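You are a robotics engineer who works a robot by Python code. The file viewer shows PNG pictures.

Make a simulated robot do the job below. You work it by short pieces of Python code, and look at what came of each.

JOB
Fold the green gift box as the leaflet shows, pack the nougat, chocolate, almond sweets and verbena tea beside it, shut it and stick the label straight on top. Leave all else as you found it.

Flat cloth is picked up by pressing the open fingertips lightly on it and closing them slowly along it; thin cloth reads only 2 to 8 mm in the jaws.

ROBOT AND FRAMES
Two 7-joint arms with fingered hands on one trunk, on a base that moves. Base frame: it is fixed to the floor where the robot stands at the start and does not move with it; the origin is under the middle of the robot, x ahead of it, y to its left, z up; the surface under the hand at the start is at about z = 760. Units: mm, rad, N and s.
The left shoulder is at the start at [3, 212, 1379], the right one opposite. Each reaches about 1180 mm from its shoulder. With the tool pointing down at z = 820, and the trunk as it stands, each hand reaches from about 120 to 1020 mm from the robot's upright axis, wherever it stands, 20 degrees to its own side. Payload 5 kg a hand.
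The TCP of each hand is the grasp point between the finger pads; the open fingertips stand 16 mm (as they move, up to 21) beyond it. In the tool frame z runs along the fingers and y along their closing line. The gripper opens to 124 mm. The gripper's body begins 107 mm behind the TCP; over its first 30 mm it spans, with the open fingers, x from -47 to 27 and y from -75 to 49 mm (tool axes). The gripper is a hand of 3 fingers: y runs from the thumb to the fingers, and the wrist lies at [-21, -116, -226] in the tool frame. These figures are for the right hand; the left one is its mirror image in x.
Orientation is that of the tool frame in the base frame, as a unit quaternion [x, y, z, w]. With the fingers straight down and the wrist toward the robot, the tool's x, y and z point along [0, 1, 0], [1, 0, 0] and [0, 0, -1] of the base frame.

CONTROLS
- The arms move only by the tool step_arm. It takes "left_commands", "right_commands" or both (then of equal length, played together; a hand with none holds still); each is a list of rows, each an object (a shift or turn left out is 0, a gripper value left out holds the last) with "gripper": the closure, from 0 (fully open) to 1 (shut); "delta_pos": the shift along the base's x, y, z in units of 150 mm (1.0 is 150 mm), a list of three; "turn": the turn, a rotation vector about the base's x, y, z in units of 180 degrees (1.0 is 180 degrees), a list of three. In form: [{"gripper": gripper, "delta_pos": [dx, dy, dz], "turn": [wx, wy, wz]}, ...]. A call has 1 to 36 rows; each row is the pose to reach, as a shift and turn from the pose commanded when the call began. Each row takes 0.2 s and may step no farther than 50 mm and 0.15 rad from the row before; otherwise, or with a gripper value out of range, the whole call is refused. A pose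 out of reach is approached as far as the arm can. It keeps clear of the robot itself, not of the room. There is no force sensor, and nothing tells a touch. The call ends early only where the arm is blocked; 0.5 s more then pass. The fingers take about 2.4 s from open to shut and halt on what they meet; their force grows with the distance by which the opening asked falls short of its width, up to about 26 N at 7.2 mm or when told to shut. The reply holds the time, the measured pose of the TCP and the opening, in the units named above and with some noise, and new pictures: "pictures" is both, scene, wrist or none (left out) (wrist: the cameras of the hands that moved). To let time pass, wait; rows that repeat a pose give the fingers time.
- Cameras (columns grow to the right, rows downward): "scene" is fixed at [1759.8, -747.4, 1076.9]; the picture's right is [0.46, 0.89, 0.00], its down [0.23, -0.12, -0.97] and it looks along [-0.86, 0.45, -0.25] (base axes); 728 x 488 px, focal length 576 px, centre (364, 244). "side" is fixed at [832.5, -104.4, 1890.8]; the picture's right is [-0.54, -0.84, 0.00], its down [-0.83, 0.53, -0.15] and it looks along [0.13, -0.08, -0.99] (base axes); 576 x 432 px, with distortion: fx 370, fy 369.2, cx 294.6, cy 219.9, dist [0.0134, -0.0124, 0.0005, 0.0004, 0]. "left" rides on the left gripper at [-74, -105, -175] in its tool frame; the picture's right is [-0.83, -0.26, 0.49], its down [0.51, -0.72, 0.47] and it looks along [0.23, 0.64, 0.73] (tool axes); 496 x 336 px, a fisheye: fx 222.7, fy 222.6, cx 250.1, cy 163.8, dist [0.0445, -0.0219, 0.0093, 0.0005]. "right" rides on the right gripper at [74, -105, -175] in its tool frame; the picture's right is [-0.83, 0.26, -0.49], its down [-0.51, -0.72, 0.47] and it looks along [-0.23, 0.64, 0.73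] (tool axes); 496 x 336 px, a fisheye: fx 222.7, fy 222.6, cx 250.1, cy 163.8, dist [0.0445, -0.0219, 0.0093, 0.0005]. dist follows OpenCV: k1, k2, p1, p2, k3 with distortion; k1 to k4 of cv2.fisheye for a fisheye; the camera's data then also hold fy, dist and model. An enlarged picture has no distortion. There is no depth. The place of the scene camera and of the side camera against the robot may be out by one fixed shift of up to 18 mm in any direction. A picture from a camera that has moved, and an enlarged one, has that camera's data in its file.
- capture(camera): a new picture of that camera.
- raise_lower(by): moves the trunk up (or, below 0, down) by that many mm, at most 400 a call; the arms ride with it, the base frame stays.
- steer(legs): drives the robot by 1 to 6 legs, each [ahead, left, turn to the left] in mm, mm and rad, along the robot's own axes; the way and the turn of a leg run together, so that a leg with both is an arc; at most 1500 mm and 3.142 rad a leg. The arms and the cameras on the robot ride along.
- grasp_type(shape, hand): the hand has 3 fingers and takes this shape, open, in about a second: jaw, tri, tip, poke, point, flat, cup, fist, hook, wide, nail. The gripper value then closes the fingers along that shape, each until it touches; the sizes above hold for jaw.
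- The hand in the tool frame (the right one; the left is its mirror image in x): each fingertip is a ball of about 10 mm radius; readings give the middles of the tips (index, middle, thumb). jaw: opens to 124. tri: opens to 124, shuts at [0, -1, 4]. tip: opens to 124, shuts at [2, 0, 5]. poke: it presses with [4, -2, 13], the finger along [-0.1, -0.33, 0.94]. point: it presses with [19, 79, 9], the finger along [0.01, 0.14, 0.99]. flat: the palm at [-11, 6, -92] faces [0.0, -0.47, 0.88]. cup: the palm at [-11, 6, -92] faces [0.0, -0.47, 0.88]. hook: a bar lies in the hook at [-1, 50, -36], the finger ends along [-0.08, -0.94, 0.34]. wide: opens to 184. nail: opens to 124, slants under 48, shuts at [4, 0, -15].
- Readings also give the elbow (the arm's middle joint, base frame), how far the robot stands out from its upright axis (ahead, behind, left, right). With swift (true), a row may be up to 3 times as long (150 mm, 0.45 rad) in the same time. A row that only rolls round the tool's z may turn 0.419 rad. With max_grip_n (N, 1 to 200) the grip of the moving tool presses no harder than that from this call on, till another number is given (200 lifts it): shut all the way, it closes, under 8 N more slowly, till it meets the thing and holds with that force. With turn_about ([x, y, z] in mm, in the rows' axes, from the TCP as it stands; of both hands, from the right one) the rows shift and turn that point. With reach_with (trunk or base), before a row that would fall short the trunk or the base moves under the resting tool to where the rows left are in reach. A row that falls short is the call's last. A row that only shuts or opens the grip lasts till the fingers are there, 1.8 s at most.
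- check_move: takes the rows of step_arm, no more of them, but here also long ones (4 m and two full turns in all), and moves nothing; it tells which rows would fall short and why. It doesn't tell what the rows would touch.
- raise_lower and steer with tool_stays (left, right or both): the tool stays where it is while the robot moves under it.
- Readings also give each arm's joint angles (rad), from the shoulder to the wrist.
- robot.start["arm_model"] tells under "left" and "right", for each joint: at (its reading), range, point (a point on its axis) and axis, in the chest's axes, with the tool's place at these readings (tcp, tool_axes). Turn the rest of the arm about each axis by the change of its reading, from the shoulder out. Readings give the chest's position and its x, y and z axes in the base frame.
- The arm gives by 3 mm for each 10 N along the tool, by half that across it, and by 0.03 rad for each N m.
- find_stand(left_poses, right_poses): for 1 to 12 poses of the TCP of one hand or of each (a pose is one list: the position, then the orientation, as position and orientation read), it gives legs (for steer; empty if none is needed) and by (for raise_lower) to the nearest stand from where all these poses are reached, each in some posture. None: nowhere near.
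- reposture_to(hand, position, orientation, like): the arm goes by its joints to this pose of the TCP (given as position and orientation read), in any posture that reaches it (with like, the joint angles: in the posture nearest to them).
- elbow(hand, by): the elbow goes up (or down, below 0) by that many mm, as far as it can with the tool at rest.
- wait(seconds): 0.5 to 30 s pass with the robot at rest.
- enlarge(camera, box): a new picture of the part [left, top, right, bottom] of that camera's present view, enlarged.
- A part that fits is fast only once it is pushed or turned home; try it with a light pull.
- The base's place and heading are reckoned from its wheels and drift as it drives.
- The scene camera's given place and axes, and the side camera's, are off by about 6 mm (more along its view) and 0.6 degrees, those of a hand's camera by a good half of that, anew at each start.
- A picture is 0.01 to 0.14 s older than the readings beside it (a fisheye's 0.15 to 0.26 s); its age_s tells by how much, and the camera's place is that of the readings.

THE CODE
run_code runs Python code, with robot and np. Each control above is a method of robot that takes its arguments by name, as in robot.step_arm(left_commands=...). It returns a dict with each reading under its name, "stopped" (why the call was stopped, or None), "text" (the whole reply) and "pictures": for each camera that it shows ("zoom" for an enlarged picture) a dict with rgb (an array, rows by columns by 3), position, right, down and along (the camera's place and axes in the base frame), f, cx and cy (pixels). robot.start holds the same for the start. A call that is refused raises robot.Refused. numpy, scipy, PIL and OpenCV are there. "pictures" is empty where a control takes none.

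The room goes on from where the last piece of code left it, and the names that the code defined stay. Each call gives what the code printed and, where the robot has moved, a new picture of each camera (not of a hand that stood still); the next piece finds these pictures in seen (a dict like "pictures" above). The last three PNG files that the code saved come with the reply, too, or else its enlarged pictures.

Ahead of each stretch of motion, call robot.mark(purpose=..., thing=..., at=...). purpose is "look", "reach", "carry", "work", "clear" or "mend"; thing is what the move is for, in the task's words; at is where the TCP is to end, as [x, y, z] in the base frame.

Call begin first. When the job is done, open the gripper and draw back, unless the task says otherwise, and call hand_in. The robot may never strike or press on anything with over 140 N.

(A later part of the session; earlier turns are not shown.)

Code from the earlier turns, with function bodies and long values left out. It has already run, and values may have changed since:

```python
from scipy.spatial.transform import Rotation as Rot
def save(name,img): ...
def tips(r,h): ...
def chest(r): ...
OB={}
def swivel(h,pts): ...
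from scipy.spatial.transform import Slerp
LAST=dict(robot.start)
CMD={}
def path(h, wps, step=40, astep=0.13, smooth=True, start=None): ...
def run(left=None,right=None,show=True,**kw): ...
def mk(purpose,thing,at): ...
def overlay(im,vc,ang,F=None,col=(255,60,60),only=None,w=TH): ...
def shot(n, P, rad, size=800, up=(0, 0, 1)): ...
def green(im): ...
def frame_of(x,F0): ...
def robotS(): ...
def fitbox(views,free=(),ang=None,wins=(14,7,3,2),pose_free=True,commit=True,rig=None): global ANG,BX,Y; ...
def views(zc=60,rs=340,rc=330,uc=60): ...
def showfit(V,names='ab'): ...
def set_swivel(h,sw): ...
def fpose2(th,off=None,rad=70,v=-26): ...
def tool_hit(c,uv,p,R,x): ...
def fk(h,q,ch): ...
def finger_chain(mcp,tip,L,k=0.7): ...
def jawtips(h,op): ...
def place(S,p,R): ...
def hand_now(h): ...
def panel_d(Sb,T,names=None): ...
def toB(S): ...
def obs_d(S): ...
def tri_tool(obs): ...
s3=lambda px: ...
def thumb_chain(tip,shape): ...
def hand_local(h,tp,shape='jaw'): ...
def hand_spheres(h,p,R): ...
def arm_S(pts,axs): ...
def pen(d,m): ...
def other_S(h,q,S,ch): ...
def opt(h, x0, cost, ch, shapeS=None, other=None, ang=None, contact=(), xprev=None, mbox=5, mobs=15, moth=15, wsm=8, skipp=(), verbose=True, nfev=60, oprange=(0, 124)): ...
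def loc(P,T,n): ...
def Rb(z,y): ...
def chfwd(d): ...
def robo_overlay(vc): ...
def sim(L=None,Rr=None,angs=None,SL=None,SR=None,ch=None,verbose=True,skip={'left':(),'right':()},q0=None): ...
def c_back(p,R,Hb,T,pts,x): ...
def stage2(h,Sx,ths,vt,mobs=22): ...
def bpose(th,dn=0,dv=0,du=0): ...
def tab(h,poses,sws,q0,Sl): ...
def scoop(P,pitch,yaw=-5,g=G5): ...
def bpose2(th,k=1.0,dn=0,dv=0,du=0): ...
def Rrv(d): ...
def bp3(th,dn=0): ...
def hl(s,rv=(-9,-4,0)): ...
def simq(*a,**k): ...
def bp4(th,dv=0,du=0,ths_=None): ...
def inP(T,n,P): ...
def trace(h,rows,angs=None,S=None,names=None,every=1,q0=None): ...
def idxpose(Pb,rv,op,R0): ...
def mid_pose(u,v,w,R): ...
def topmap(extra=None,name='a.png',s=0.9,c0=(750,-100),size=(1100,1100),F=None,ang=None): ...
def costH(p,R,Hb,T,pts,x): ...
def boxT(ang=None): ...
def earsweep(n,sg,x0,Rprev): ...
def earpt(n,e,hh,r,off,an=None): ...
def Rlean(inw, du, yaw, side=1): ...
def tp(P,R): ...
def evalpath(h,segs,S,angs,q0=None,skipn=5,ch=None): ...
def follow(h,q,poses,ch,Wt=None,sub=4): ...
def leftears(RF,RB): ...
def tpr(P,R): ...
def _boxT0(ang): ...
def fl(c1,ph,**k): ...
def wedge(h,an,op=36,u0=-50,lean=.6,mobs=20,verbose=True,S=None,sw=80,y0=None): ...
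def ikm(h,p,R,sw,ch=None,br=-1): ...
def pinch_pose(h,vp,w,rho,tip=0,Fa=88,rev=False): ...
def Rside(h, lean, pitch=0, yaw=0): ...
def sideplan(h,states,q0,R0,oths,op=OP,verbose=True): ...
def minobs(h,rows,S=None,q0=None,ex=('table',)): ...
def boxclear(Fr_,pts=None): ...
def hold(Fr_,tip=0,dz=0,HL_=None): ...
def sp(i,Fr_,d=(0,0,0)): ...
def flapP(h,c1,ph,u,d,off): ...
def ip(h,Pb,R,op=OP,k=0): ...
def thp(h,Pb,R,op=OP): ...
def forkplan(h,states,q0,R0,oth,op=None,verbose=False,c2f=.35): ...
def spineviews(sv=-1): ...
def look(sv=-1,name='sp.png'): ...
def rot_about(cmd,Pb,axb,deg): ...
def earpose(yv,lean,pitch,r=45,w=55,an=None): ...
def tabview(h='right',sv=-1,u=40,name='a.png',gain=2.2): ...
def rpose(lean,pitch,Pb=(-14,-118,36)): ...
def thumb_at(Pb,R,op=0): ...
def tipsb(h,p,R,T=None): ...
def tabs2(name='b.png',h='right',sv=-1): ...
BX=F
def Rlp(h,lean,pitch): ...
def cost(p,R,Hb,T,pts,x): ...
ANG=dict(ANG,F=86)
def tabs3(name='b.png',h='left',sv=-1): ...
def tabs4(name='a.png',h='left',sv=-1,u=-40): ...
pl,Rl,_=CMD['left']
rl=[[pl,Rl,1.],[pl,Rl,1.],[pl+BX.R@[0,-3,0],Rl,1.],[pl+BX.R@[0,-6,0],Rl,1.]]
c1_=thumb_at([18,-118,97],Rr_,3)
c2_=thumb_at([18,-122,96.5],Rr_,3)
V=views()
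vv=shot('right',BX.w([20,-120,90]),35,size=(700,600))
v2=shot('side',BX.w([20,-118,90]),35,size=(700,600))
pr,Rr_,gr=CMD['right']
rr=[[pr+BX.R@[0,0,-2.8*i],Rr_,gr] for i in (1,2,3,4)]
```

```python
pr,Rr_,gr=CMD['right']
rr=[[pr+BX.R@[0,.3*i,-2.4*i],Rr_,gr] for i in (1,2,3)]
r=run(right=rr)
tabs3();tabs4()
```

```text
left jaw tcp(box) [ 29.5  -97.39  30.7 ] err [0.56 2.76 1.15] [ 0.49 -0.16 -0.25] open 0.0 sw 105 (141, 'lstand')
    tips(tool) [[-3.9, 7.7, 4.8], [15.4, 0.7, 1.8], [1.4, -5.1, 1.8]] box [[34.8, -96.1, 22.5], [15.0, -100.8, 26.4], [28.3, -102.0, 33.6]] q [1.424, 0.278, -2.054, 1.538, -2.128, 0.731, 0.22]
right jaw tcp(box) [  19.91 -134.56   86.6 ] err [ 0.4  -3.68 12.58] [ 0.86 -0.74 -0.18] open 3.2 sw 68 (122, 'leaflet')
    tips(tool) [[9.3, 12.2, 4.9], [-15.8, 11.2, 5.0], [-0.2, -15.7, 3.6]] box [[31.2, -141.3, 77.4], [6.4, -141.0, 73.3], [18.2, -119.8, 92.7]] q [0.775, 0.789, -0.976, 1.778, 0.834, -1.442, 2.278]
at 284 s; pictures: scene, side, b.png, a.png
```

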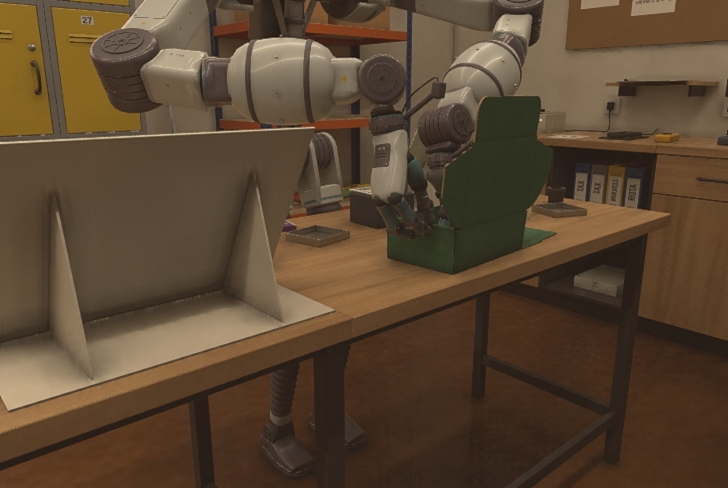

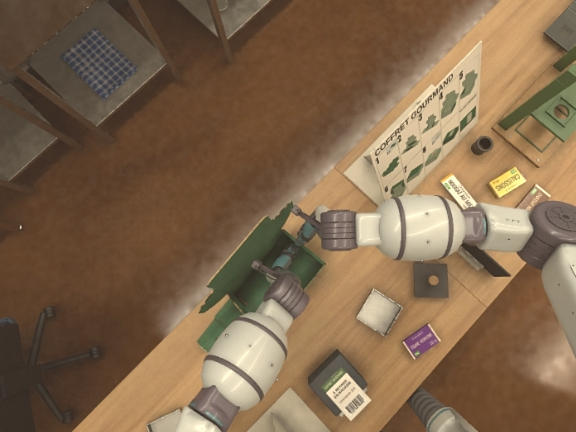

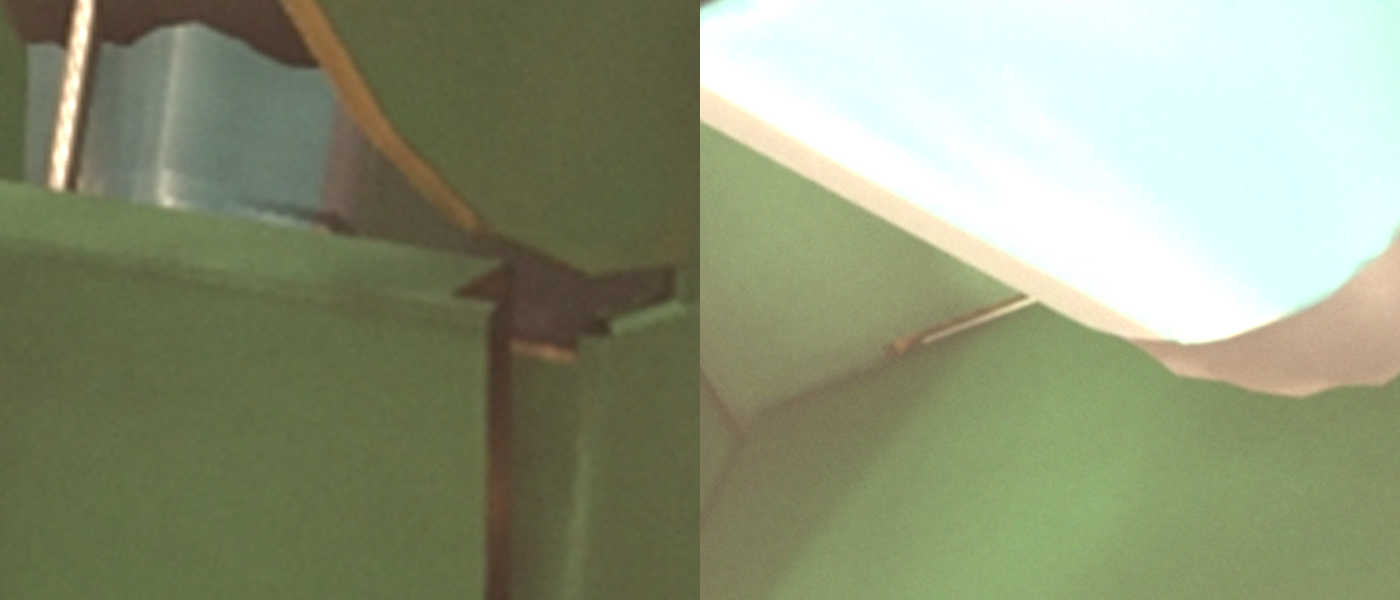

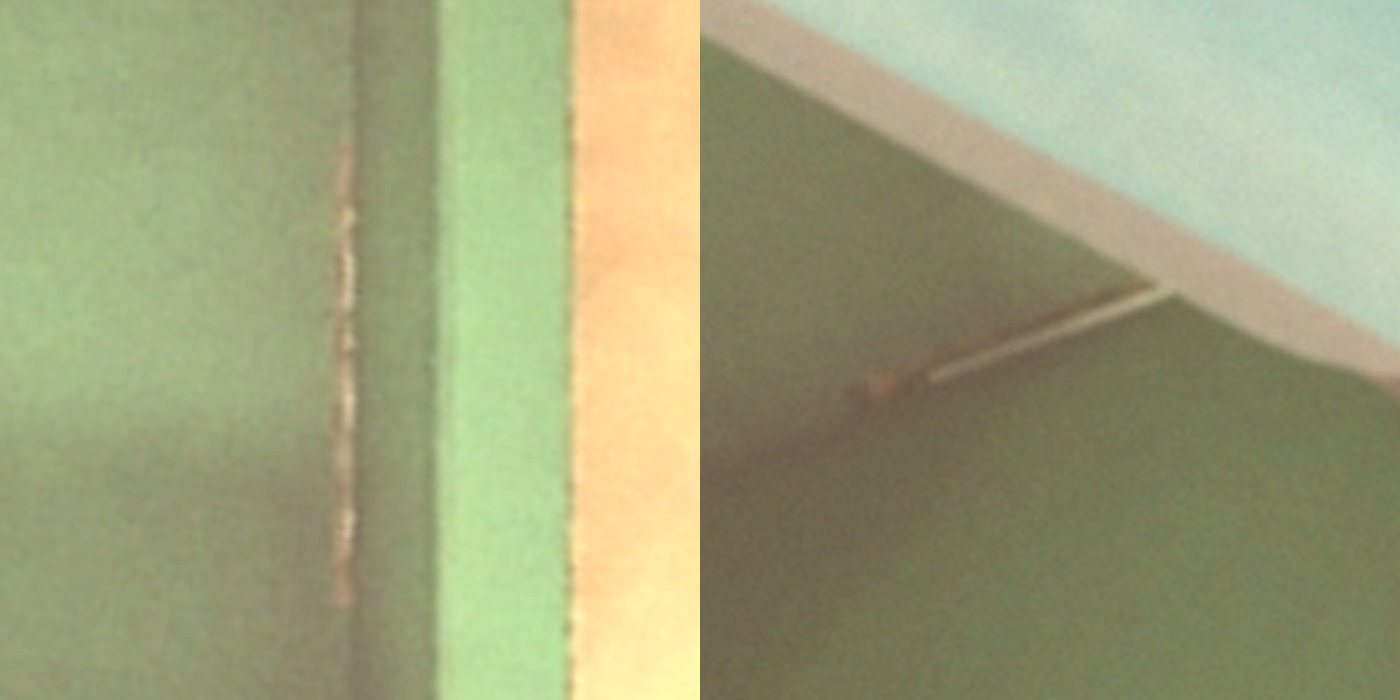

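```python
pl,Rl,_=CMD['left'];pr,Rr_,gr=CMD['right']
rl=path('left',[(pl+BX.R@[0,8,8],Rl,1.),(pl+BX.R@[0,50,22],Rl,1.)],step=14)
rr=[[pr,Rr_,gr]]*2+path('right',[(pr+BX.R@[0,0,14],Rr_,gr),(pr+BX.R@[0,2,32],Rr_,1-20/124)],step=9)
mk('clear','right side wall',rr[-1][0])
r=run(left=rl,right=rr)
V=views()
F,A=fitbox(V,['B','SR'],ang=ANG)
tabs3();tabs4()
```

```text
left jaw tcp(box) [ 29.75 -50.27  48.4 ] err [ 0.81 -0.13 -3.15] [-0.12 -0.37 -0.03] open 0.0 sw 106 (136, 'lstand')
    tips(tool) [[-3.9, 7.7, 4.8], [15.5, 1.9, 3.3], [1.8, -5.8, 0.9]] box [[35.1, -49.1, 40.2], [15.6, -54.3, 42.3], [27.9, -54.6, 52.3]] q [1.464, 0.384, -2.065, 1.644, -2.149, 0.721, 0.222]
right jaw tcp(box) [  17.59 -129.79  105.8 ] err [-1.92 -0.91 -0.22] [ 0.17 -0.34 -0.03] open 20.1 sw 68 (130, 'leaflet')
    tips(tool) [[9.4, 20.2, 5.0], [-16.2, 20.0, 4.3], [1.1, -21.1, 2.7]] box [[30.0, -143.1, 92.0], [4.7, -144.0, 88.2], [16.4, -111.0, 115.8]] q [0.806, 0.794, -0.981, 1.819, 0.845, -1.492, 2.306]
fit [-0.36 -1.59 -0.12] {'B': 85.3, 'SR': 89.6} med res 0.54 {'B': 2, 'lid': 5, 'tuck': 51, 'dL': 54, 'SL': 21, 'IL': 33, 'dR': 30, 'SR': 19, 'spR': 11, 'F': 6, 'eBL': 2, 'eFR': 7}
at 286 s; pictures: scene, right, left, side, b.png, a.png
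```

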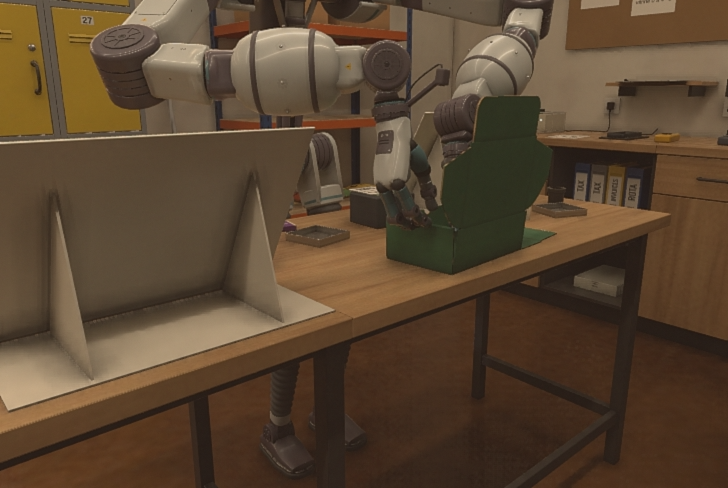

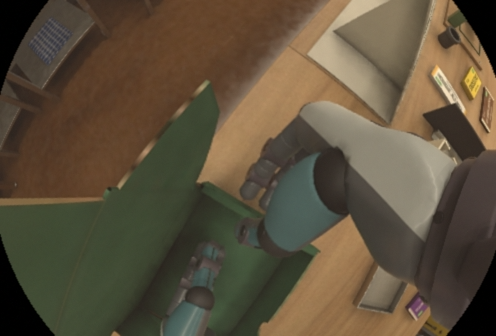

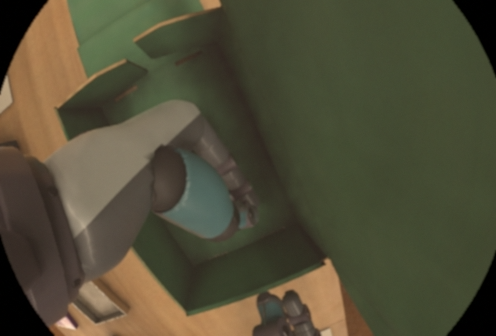

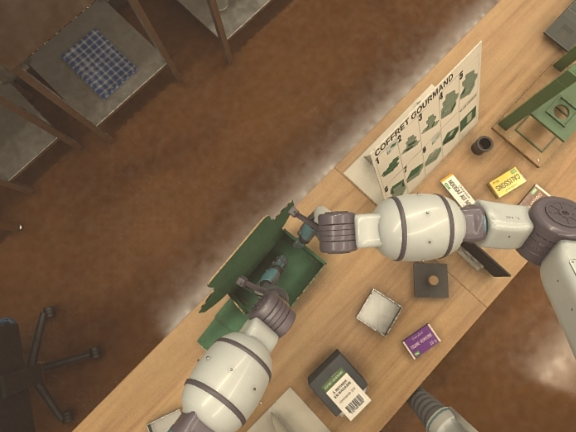

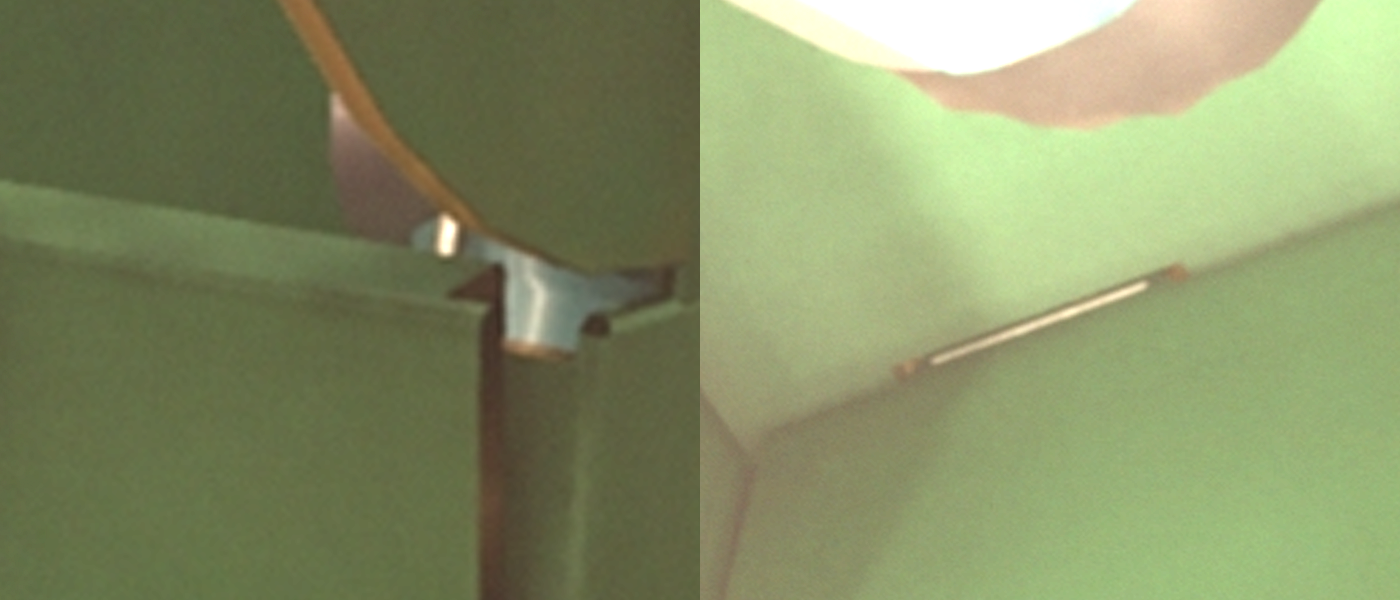

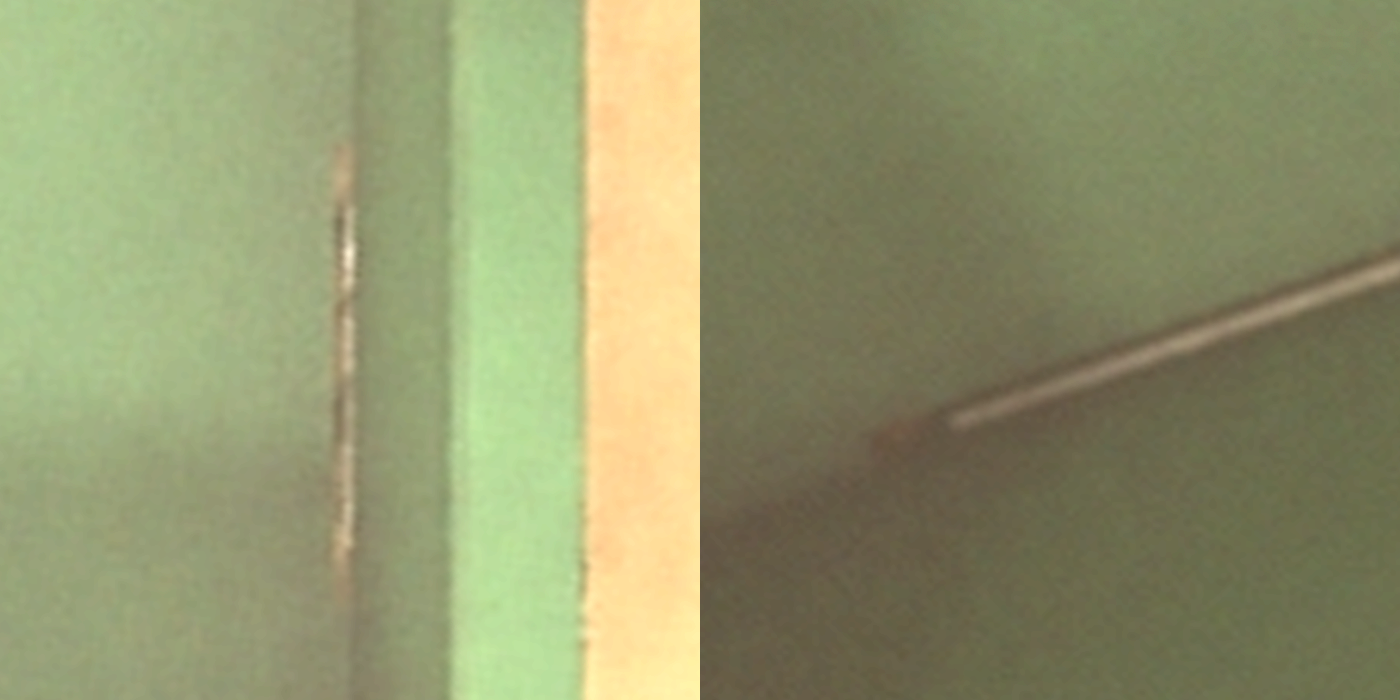

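```python
ANG=dict(ANG,SR=90,spR=86,IR=94,eBR=90,eFR=90,F=86)
print(BX.O,np.degrees(BX.yaw))
for k,v in OB.items(): print(k,BX.b(v[0]).round())
vs=shot('side',BX.w([-120,-120,0]),640,size=(1400,1100));save('a.png',vs['rgb'])
```

```text
[873.59 -55.67 759.3 ] 18.237426485669403
lstand [-302.  432.  133.]
lfin1 [-289.  310.   70.]
lfin2 [-258.  558.   70.]
leaflet [ -83. -582.  132.]
disp [-302.  115.   39.]
lcup [-90. 387.  39.]
rcup [-229. -334.   39.]
tray [-289. -110.   11.]
knob [-354. -284.   20.]
div [-348. -425.   45.]
tube [-227. -717.   35.]
press [-331. -912.   90.]
ltray [-40. 508.  12.]
table [-211. -226.  -20.]
at 286 s; pictures: a.png
```

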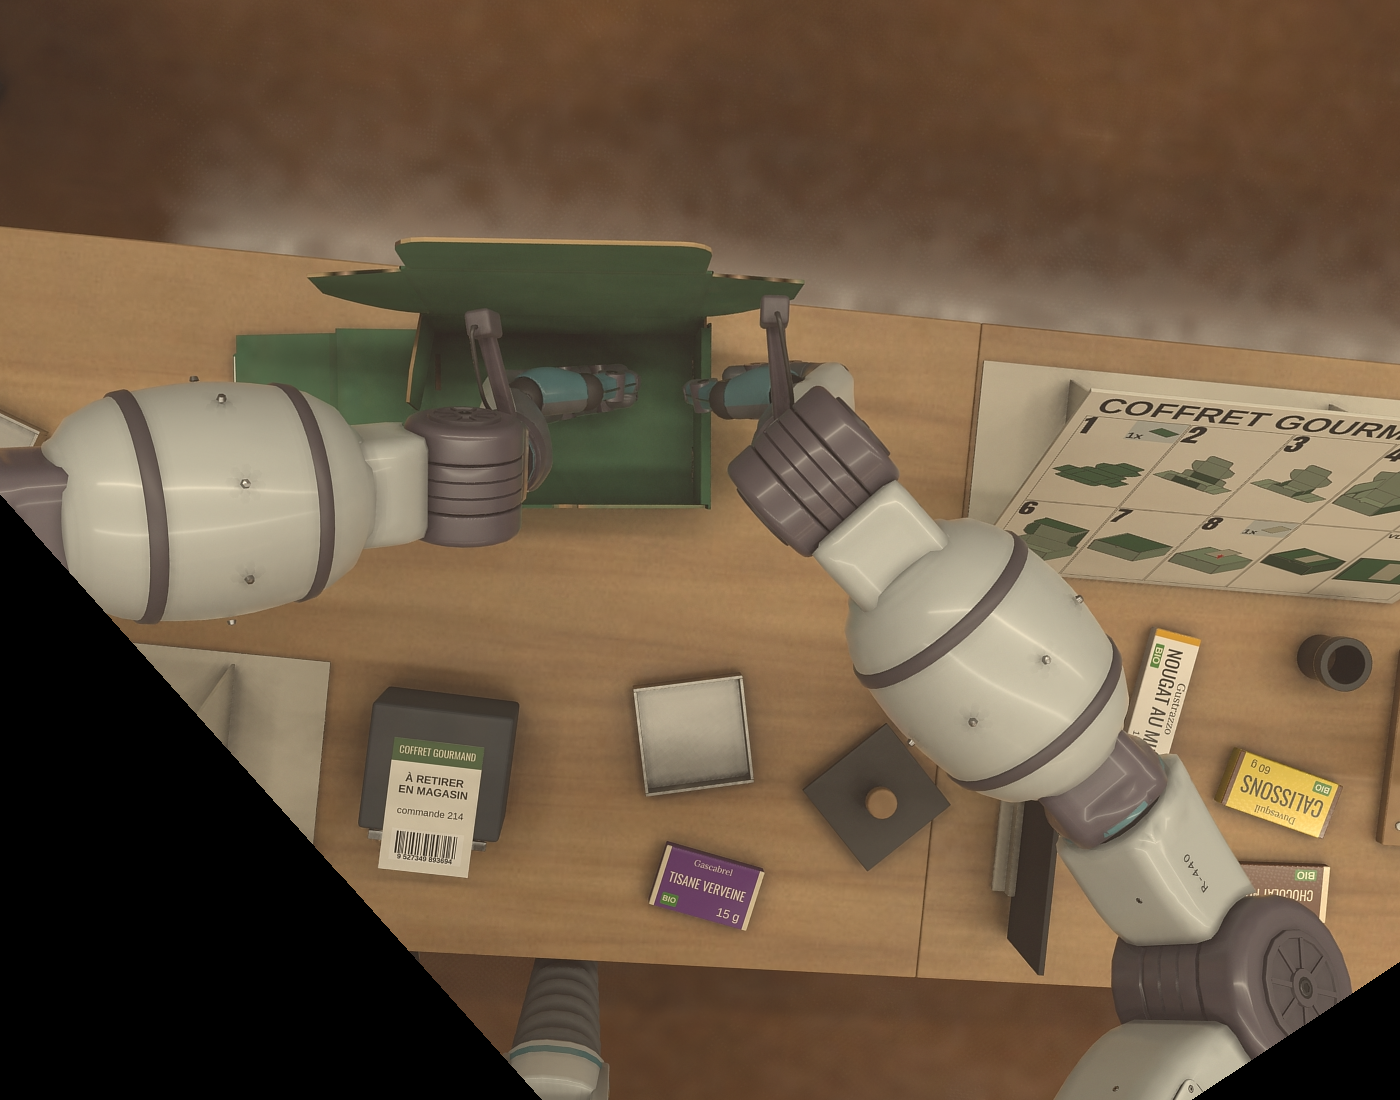

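```python
BX0=BX
Fn=frame_of([-28,-90,-3.5],BX0);print(Fn.O,np.degrees(Fn.yaw))
def tipang(th,an=None): return dict(an or ANG,rol=-th,zz=122.35*np.sin(np.radians(th)))
ch=chest(LAST);qR=np.array(LAST['right_joint angles']);qL=np.array(LAST['left_joint angles'])
def wallpinch(Fr_,lean=11,pitch=14,Pb=(-3,-117.5,58),th=0,dz=0,extra=0):
    z=np.array([np.sin(np.radians(pitch)),np.sin(np.radians(lean+extra)),0]);z[2]=-np.sqrt(1-z@z);y=np.array([0,-1.,0]);y-=z*(y@z);y/=np.linalg.norm(y);Rl_=np.c_[np.cross(y,z),y,z]
    Rt=Rot.from_rotvec([np.radians(th),0,0]).as_matrix();c=np.array([0,-122.35,0]);P=c+Rt@(np.array(Pb,float)-c)+[0,0,dz];R=Fr_.R@Rt@Rl_
    return [Fr_.w(P)-R@[0,0,3.5],R,1.0]
g0=wallpinch(BX0);g1=wallpinch(Fn);g2=wallpinch(Fn,th=8,dz=-4,extra=3)
qs=follow('right',qR,[(a[0],a[1]) for a in path('right',[g0,g1,g2])],ch);print(qs[-1])
oR2=other_S('right',qs[-1],hand_local('right',jawtips('right',8)),ch);od=obs_d(oR2[23:]);j=np.unravel_index(np.argmin(od),od.shape);print(list(OB)[j[0]],od[j],j, 'leaf',od[list(OB).index('leaflet')].min())
q1=follow('right',qs[-1],[(g1[0],g1[1])],ch)[-1];oR1=other_S('right',q1,hand_local('right',jawtips('right',8)),ch)
BX=Fn
print(BX.b(fk('right',q1,ch)[2][5]))
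def sideplanL(states,q0,R0,op=46):
    x=np.r_[q0,op/100];Rprev=R0;out=[]
    for c1,ph,th,tg,mb in states:
        an=dict(tipang(th),SL=c1,spL=ph*.6,IL=ph*.4)
        def cost(p,R,Hb,T,pts,x):
            l=inP(T,'IL',Hb);yb=R[:,1]@BX.R
            return np.r_[((l[0]+l[8])/2-[tg[0],208.5+tg[1],tg[2]])*[.25,2,2],(l[0,2]-l[8,2])*.3,Rot.from_matrix(R@Rprev.T).as_rotvec()*20,(yb[0]-.1)*15,max(0,abs(x[5])-1.8)*100,max(0,abs(x[6])-2.6)*100]
        x,p,R,Hb=opt('left',x,cost,ch,other=oR2 if th else oR1,ang=an,contact=[(i,mb) for i in (0,1,2,3,8,9,10,11)]+[(16,4)],mbox=5,mobs=25,moth=25,wsm=3,oprange=(op,op))
        l=inP(boxT(an),'IL',Hb);Rprev=R;out.append([p,R,1-op/124,x])
        print((c1,ph,th),'idx',(l[0]-[0,208.5,0]).round(),'mid',(l[8]-[0,208.5,0]).round(),'th',(l[16]-[0,208.5,0]).round(),'box',Hb[0,:3].round(),'low %.0f'%(Hb[:,2]-Hb[:,3]).min(),'z',R[:,2]@BX.R,'y',R[:,1]@BX.R)
    return out
R0=Rlp('left',42,5)
qs0=follow('left',qL,[(a[0],a[1]) for a in path('left',[(BX.w([0,150,140]),R0),(BX.w([0,280,45]),R0)])],ch)[-1];print(qs0,swivel('left',fk('left',qs0,ch)[2]))
SPl=sideplanL([(0,0,8,(0,62,-28),4),(18,14,0,(0,62,-10),-1),(55,20,0,(0,62,-10),-1),(86,36,0,(0,62,-10),-1),(91,65,0,(0,62,-10),-1),(90,88,0,(0,62,-10),-1)],qs0,R0)
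BX=BX0
```

```text
[ 875.17 -149.92  759.3 ] 14.7374264856694
[ 0.71  0.92 -1.07  1.92  0.6  -1.51  2.54]
table 33.67642027021577 (np.int64(13), np.int64(2)) leaf 69.40210817428617
[-84.48 -47.55 292.07]
[ 1.63  0.71 -2.26  1.84 -1.99  0.77 -0.22] 118.0579475454025
   q [ 1.63  0.66 -2.25  1.83 -1.96  0.79 -0.2   0.46] sw 117 | box 11 s16 IL | obs 13 s10 table | oth 307 wrist [-46. 316. 294.]
(0, 0, 8) idx [ 12.  62. -26.] mid [-12.  62. -30.] th [-1. 21. 24.] box [ 12. 272.  29.] low 13 z [ 0.08 -0.67 -0.74] y [ 0.08  0.74 -0.67]
   q [ 1.66  0.66 -2.23  1.86 -1.91  0.82 -0.21  0.46] sw 116 | box -1 s0 IL | obs 38 s10 table | oth 248 wrist [-43. 308. 320.]
(18, 14, 0) idx [12. 63. -9.] mid [-12.  61. -11.] th [-0. 46. 54.] box [ 12. 263.  54.] low 38 z [ 0.07 -0.67 -0.74] y [ 0.06  0.74 -0.67]
   q [ 1.76  0.59 -2.16  1.93 -1.83  0.92 -0.14  0.46] sw 113 | box -1 s0 IL | obs 116 s10 table | oth 172 wrist [-45. 244. 398.]
(55, 20, 0) idx [12. 63. -9.] mid [-12.  61. -11.] th [-1. 94. 48.] box [ 12. 197. 132.] low 116 z [ 0.07 -0.68 -0.73] y [ 0.08  0.74 -0.67]
   q [ 1.75  0.42 -2.1   1.87 -1.79  0.97 -0.06  0.46] sw 112 | box -1 s8 IL | obs 132 s10 table | oth 89 wrist [-44. 149. 414.]
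(86, 36, 0) idx [ 12.  64. -11.] mid [-12.  60.  -9.] th [ -2. 126.   6.] box [ 12. 101. 149.] low 132 z [ 0.06 -0.68 -0.73] y [ 0.09  0.73 -0.67]
   q [ 1.7   0.34 -2.09  1.79 -1.78  0.96 -0.06  0.46] sw 111 | box -1 s8 IL | obs 109 s10 table | oth 70 wrist [-40. 112. 390.]
(91, 65, 0) idx [ 12.  63. -11.] mid [-12.  61.  -9.] th [ -2. 124. -33.] box [ 12.  63. 125.] low 109 z [ 0.04 -0.68 -0.73] y [ 0.09  0.73 -0.67]
   q [ 1.68  0.26 -2.1   1.71 -1.72  1.02 -0.11  0.46] sw 112 | box -1 s10 IL | obs 88 s10 table | oth 53 wrist [-29.  81. 372.]
(90, 88, 0) idx [ 12.  63. -11.] mid [-12.  61. -10.] th [ -1. 114. -51.] box [ 12.  54. 101.] low 88 z [ 0.   -0.62 -0.79] y [ 0.07  0.78 -0.62]
at 286 s; pictures: none, as the robot has not moved
```

```python
BX=BX0
pl,Rl,_=CMD['left'];pr,Rr_,gr=CMD['right']
pA,RA,gA,_x=SPl[0]
pre=pA+Fn.R@[0,42,0]
rl1=path('left',[(pl+BX.R@[-5,40,45],Rl,1-10/124),(BX.w([5,90,135]),RA,1-36/124),(pre+Fn.R@[0,-10,85],RA,gA)],step=30)
gg=[g0[0],g0[1],1-30/124]
rr1=[list(CMD['right'])]+path('right',[(g0[0]+BX.R@[4,-4,48],Slerp([0,1],Rot.from_matrix([Rr_,g0[1]]))(.6).as_matrix(),1-34/124),gg],step=20)
n=max(len(rl1),len(rr1));print(len(rl1),len(rr1))
sim(rl1,rr1)
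mk('reach','green gift box',g0[0])
r=run(left=rl1,right=rr1,show=False)
r=run(right=[g0],show=False)
rr2=path('right',[g1],step=16)+path('right',[wallpinch(Fn,th=0,dz=-4),g2],step=4,astep=.05,start=g1)
print(len(rr2))
mk('carry','green gift box',g2[0])
r=run(right=rr2)
BX=Fn
V=views(rs=380)
F,A=fitbox(V,['B','SL','rol','zz','pit'],ang=tipang(8))
save('a.png',overlay(V[0]['rgb'].copy(),V[0],A,F));save('b.png',overlay(V[1]['rgb'].copy(),V[1],A,F))
```

```text
10 6
left obs (60, 0, 10, 'table') box (26, 5, 10, 'eFL') ikerr 0.0 lim 0.33 |q6|min 0.74 sw end 115 q [ 1.77  0.78 -2.24  1.96 -1.86  0.87 -0.29]
right obs (58, 5, 8, 'table') box (9, 0, 8, 'SR') ikerr 0.0 lim 0.22 |q6|min 1.49 sw end 67 q [ 0.83  0.66 -1.19  1.83  0.44 -1.78  2.56]
between 55 at 0 of 10
12
left jaw tcp(box) [-10.12 192.93 135.  ] err [-0.43  0.89 -2.71] [-0.01 -0.24 -0.01] open 45.3 sw 112 (114, 'lcup')
    tips(tool) [[-8.1, 33.2, 5.1], [16.4, 32.3, 5.6], [-0.2, -34.4, 2.6]] box [[2.3, 213.4, 110.0], [-22.1, 214.0, 107.5], [-14.2, 165.9, 156.0]] q [1.7, 0.812, -2.152, 1.955, -1.888, 0.922, -0.314]
right jaw tcp(box) [ -38.59 -216.84   59.6 ] err [ 0.99 -0.4   2.35] [-0.2  -0.52 -0.06] open 4.0 sw 76 (69, 'leaflet')
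    tips(tool) [[3.7, 7.1, 4.1], [-15.4, 9.1, 4.2], [-1.7, -16.7, 2.8]] box [[-33.9, -222.4, 54.3], [-52.2, -222.4, 48.6], [-39.6, -200.1, 62.7]] q [0.714, 0.925, -1.073, 1.923, 0.595, -1.513, 2.548]
fit [-5.91  1.89  2.48] {'B': 87.9, 'SL': 0.1, 'rol': -8.8, 'zz': 22.1, 'pit': -2.5} med res 0.46 {'base': 2, 'F': 20, 'B': 7, 'lid': 7, 'tuck': 47, 'eBL': 5, 'eFL': 5, 'dL': 55, 'SL': 35, 'IL': 57, 'dR': 30, 'SR': 3, 'spR': 3}
at 294 s; pictures: scene, right, left, side, a.png, b.png
```

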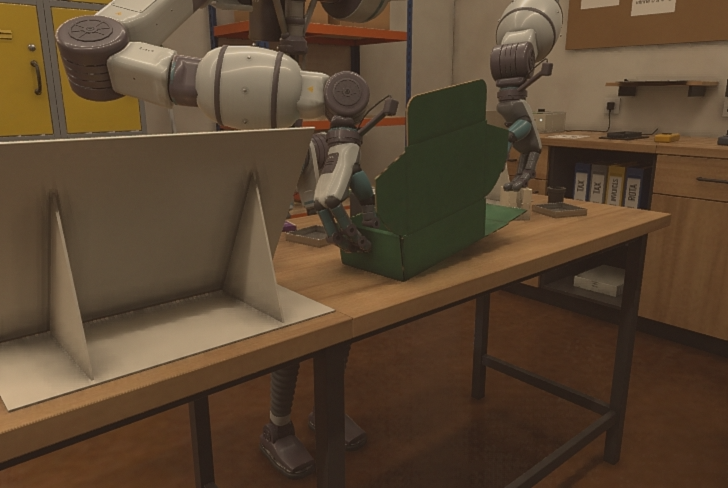

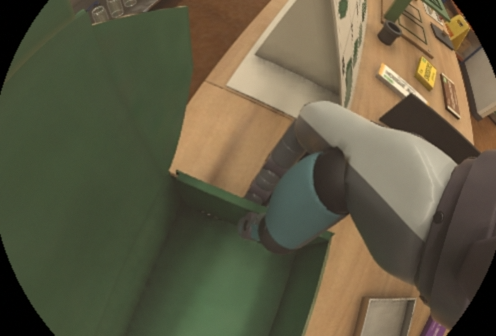

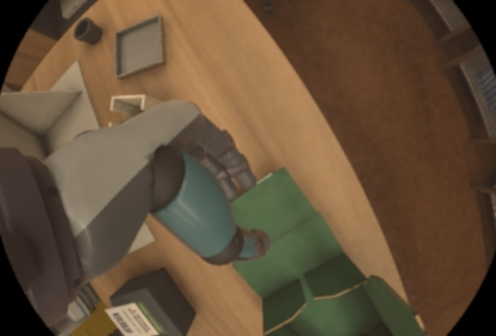

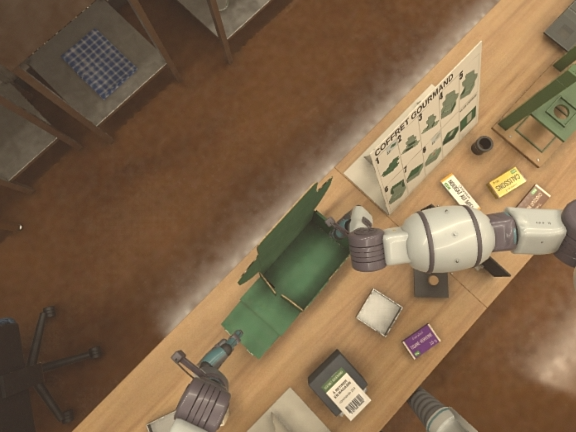

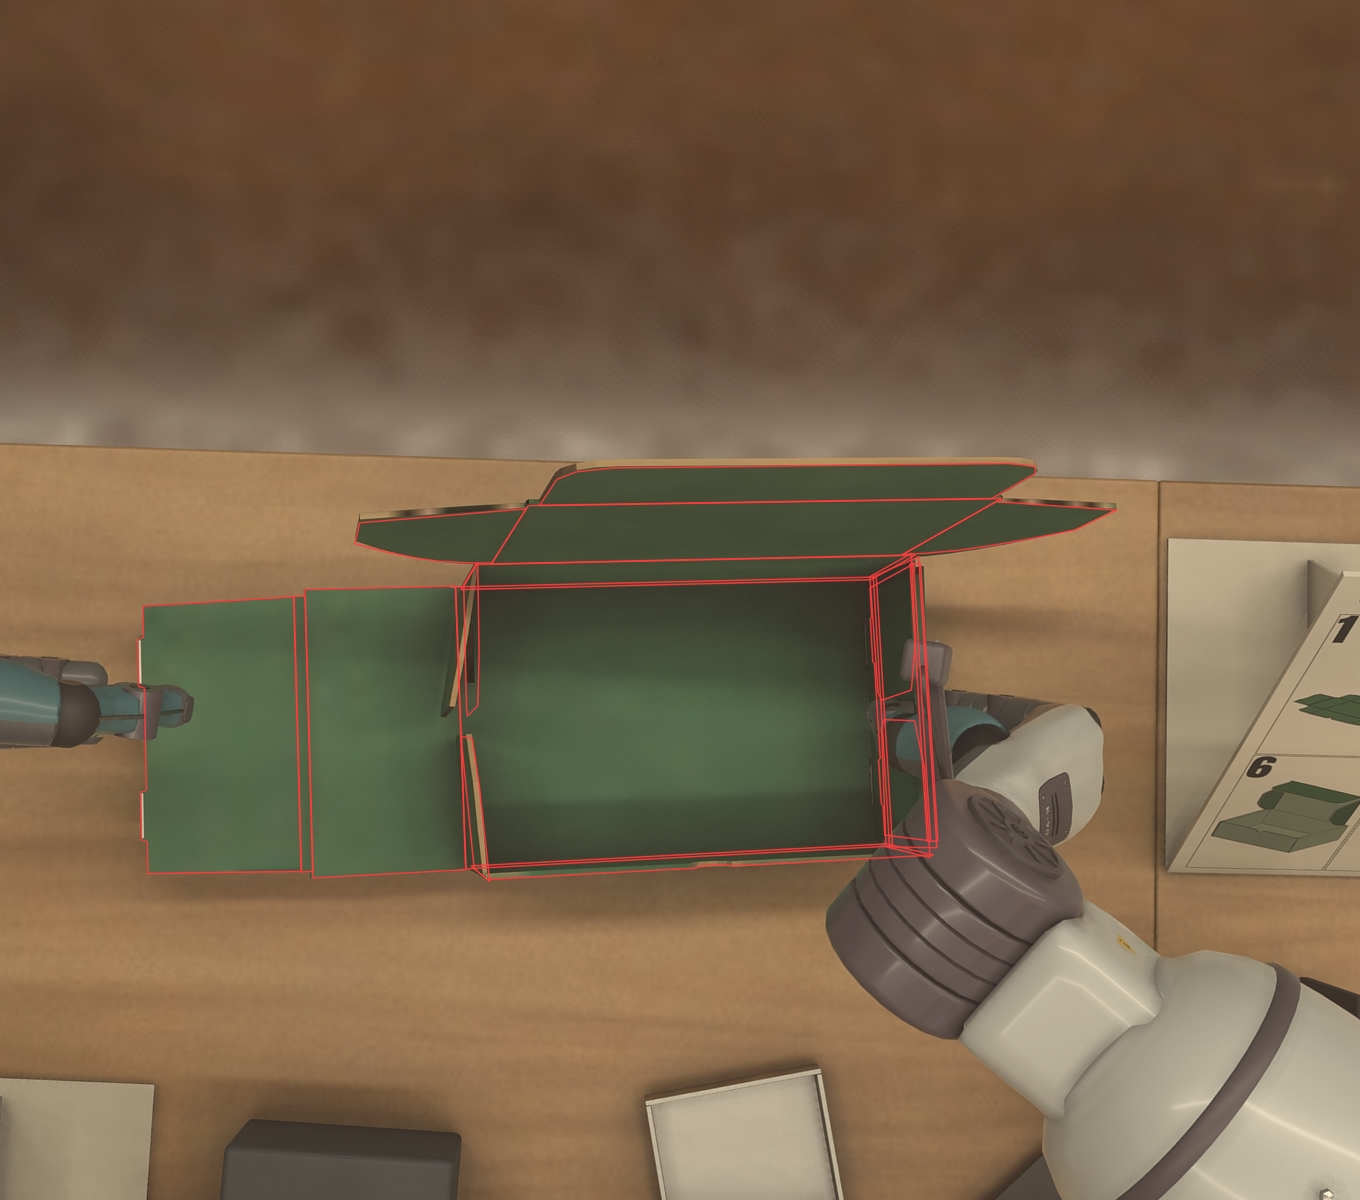

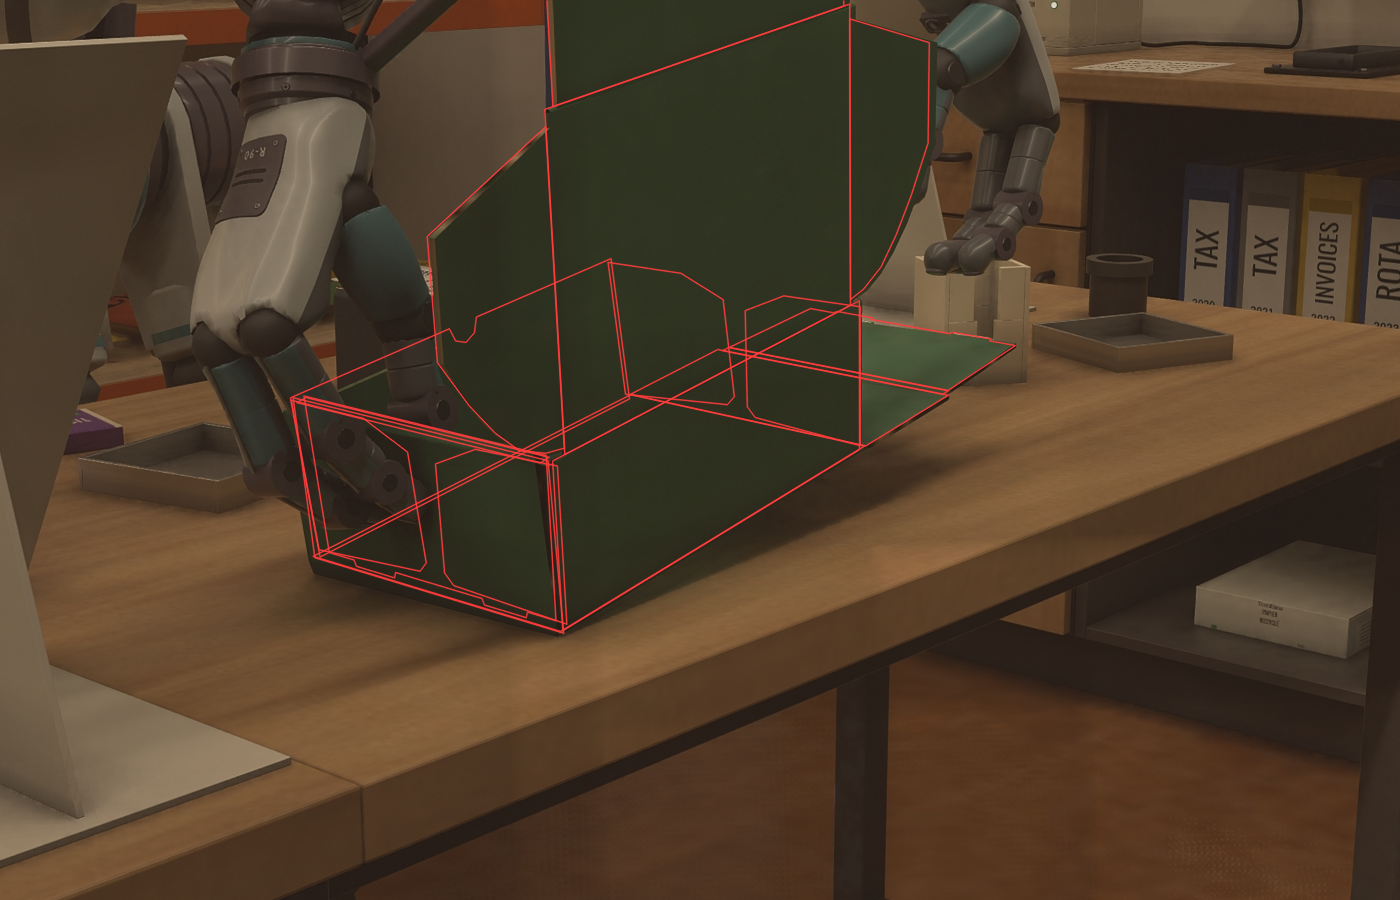

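```python
Ff=BX;ANG=dict(ANG,rol=0,zz=0,pit=0,B=85.5,SL=0,eBL=80)
def tr(c,Fa,Fb): return [Fb.w(Fa.b(c[0])),Fb.R@Fa.R.T@c[1],c[2]]
SP2=[tr(c,Fn,Ff) for c in SPl]
qL=np.array(LAST['left_joint angles'])
ex=sideplanL([(89,103,0,(0,60,-10),-1)],SPl[-1][3][:7],SP2[-1][1])[0][:3]
A0=[SP2[0][0]+[0,0,4],SP2[0][1],SP2[0][2]]
W=[(A0[0]+BX.R@[0,46,22],A0[1],A0[2]),(A0[0]+BX.R@[0,34,1],None,None),A0]
rl=path('left',W,step=24);n0=len(rl)
rl+=[[A0[0]+[0,0,8],A0[1],A0[2]]]
rl+=path('left',SP2[1:]+[ex],step=20,start=rl[-1])
gd=wallpinch(Fn,th=0,dz=-6)
rr=[list(CMD['right'])]*n0+path('right',[gd],step=4,astep=.055)
print(n0,len(rl),len(rr))
sim(rl,rr,angs=tipang(8.5))
mk('reach','left side wall',A0[0])
r=run(left=rl[:n0],show=False)
mk('work','left side wall',ex[0])
r=run(left=rl[n0:],right=rr[n0:])
V=views()
F,A=fitbox(V,['B','F','SL','IL'],ang=dict(ANG,SL=89,spL=55,IL=48))
save('a.png',overlay(V[0]['rgb'].copy(),V[0],A,F))
look(1)
```

```text
q [ 1.68  0.18 -2.13  1.64 -1.64  1.12 -0.09  0.46] sw 114 | box -2 s10 IL | obs 76 s8 table | oth 25 wrist [-20.  47. 360.]
(89, 103, 0) idx [  9.  61. -12.] mid [-15.  59. -11.] th [ -3. 107. -58.] box [ 9. 55. 86.] low 76 z [-0.04 -0.51 -0.86] y [ 0.06  0.86 -0.51]
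6 23 10
left obs (37, 4, 10, 'table') box (-13, 7, 2, 'IL') ikerr 0.0 lim 0.39 |q6|min 0.85 sw end 108 q [ 1.61  0.21 -2.05  1.64 -1.7   1.2  -0.1 ]
right obs (55, 0, 8, 'table') box (-10, 9, 0, 'SR') ikerr 0.0 lim 0.30 |q6|min 1.51 sw end 73 q [ 0.76  0.83 -1.15  1.9   0.47 -1.71  2.58]
between 28 at 22 of 23
left jaw tcp(box) [  2.63  49.95 108.2 ] err [ 3.08 20.06  1.31] [ 4.04 -0.69  0.67] open 69.2 sw 109 (211, 'disp')
    tips(tool) [[-7.7, 55.6, 3.3], [15.7, 55.4, 6.9], [-0.8, -28.4, 3.0]] box [[13.3, 97.7, 80.4], [-10.2, 97.2, 77.2], [1.8, 23.2, 118.2]] q [1.621, 0.213, -2.056, 1.644, -1.705, 1.26, -0.087]
right jaw tcp(box) [  -2.56 -138.77   61.6 ] err [  0.57 -18.73   6.27] [-2.14 -0.29 -1.31] open 4.4 sw 74 (80, 'leaflet')
    tips(tool) [[13.7, 18.5, 7.0], [-14.8, 20.0, 7.7], [2.8, -4.4, 1.1]] box [[12.2, -156.8, 55.6], [-15.2, -156.7, 47.5], [0.5, -134.4, 61.9]] q [0.763, 0.85, -1.143, 1.906, 0.452, -1.737, 2.576]
fit [-1.88  0.56  0.09] {'B': 84.2, 'F': 94.2, 'SL': 89.0, 'IL': 48.0} med res 0.19 {'B': 2, 'tuck': 22, 'dL': 4, 'dR': 15, 'base': 5, 'F': 1, 'SR': 2}
at 321 s; pictures: scene, right, left, side, a.png, sp.png
```

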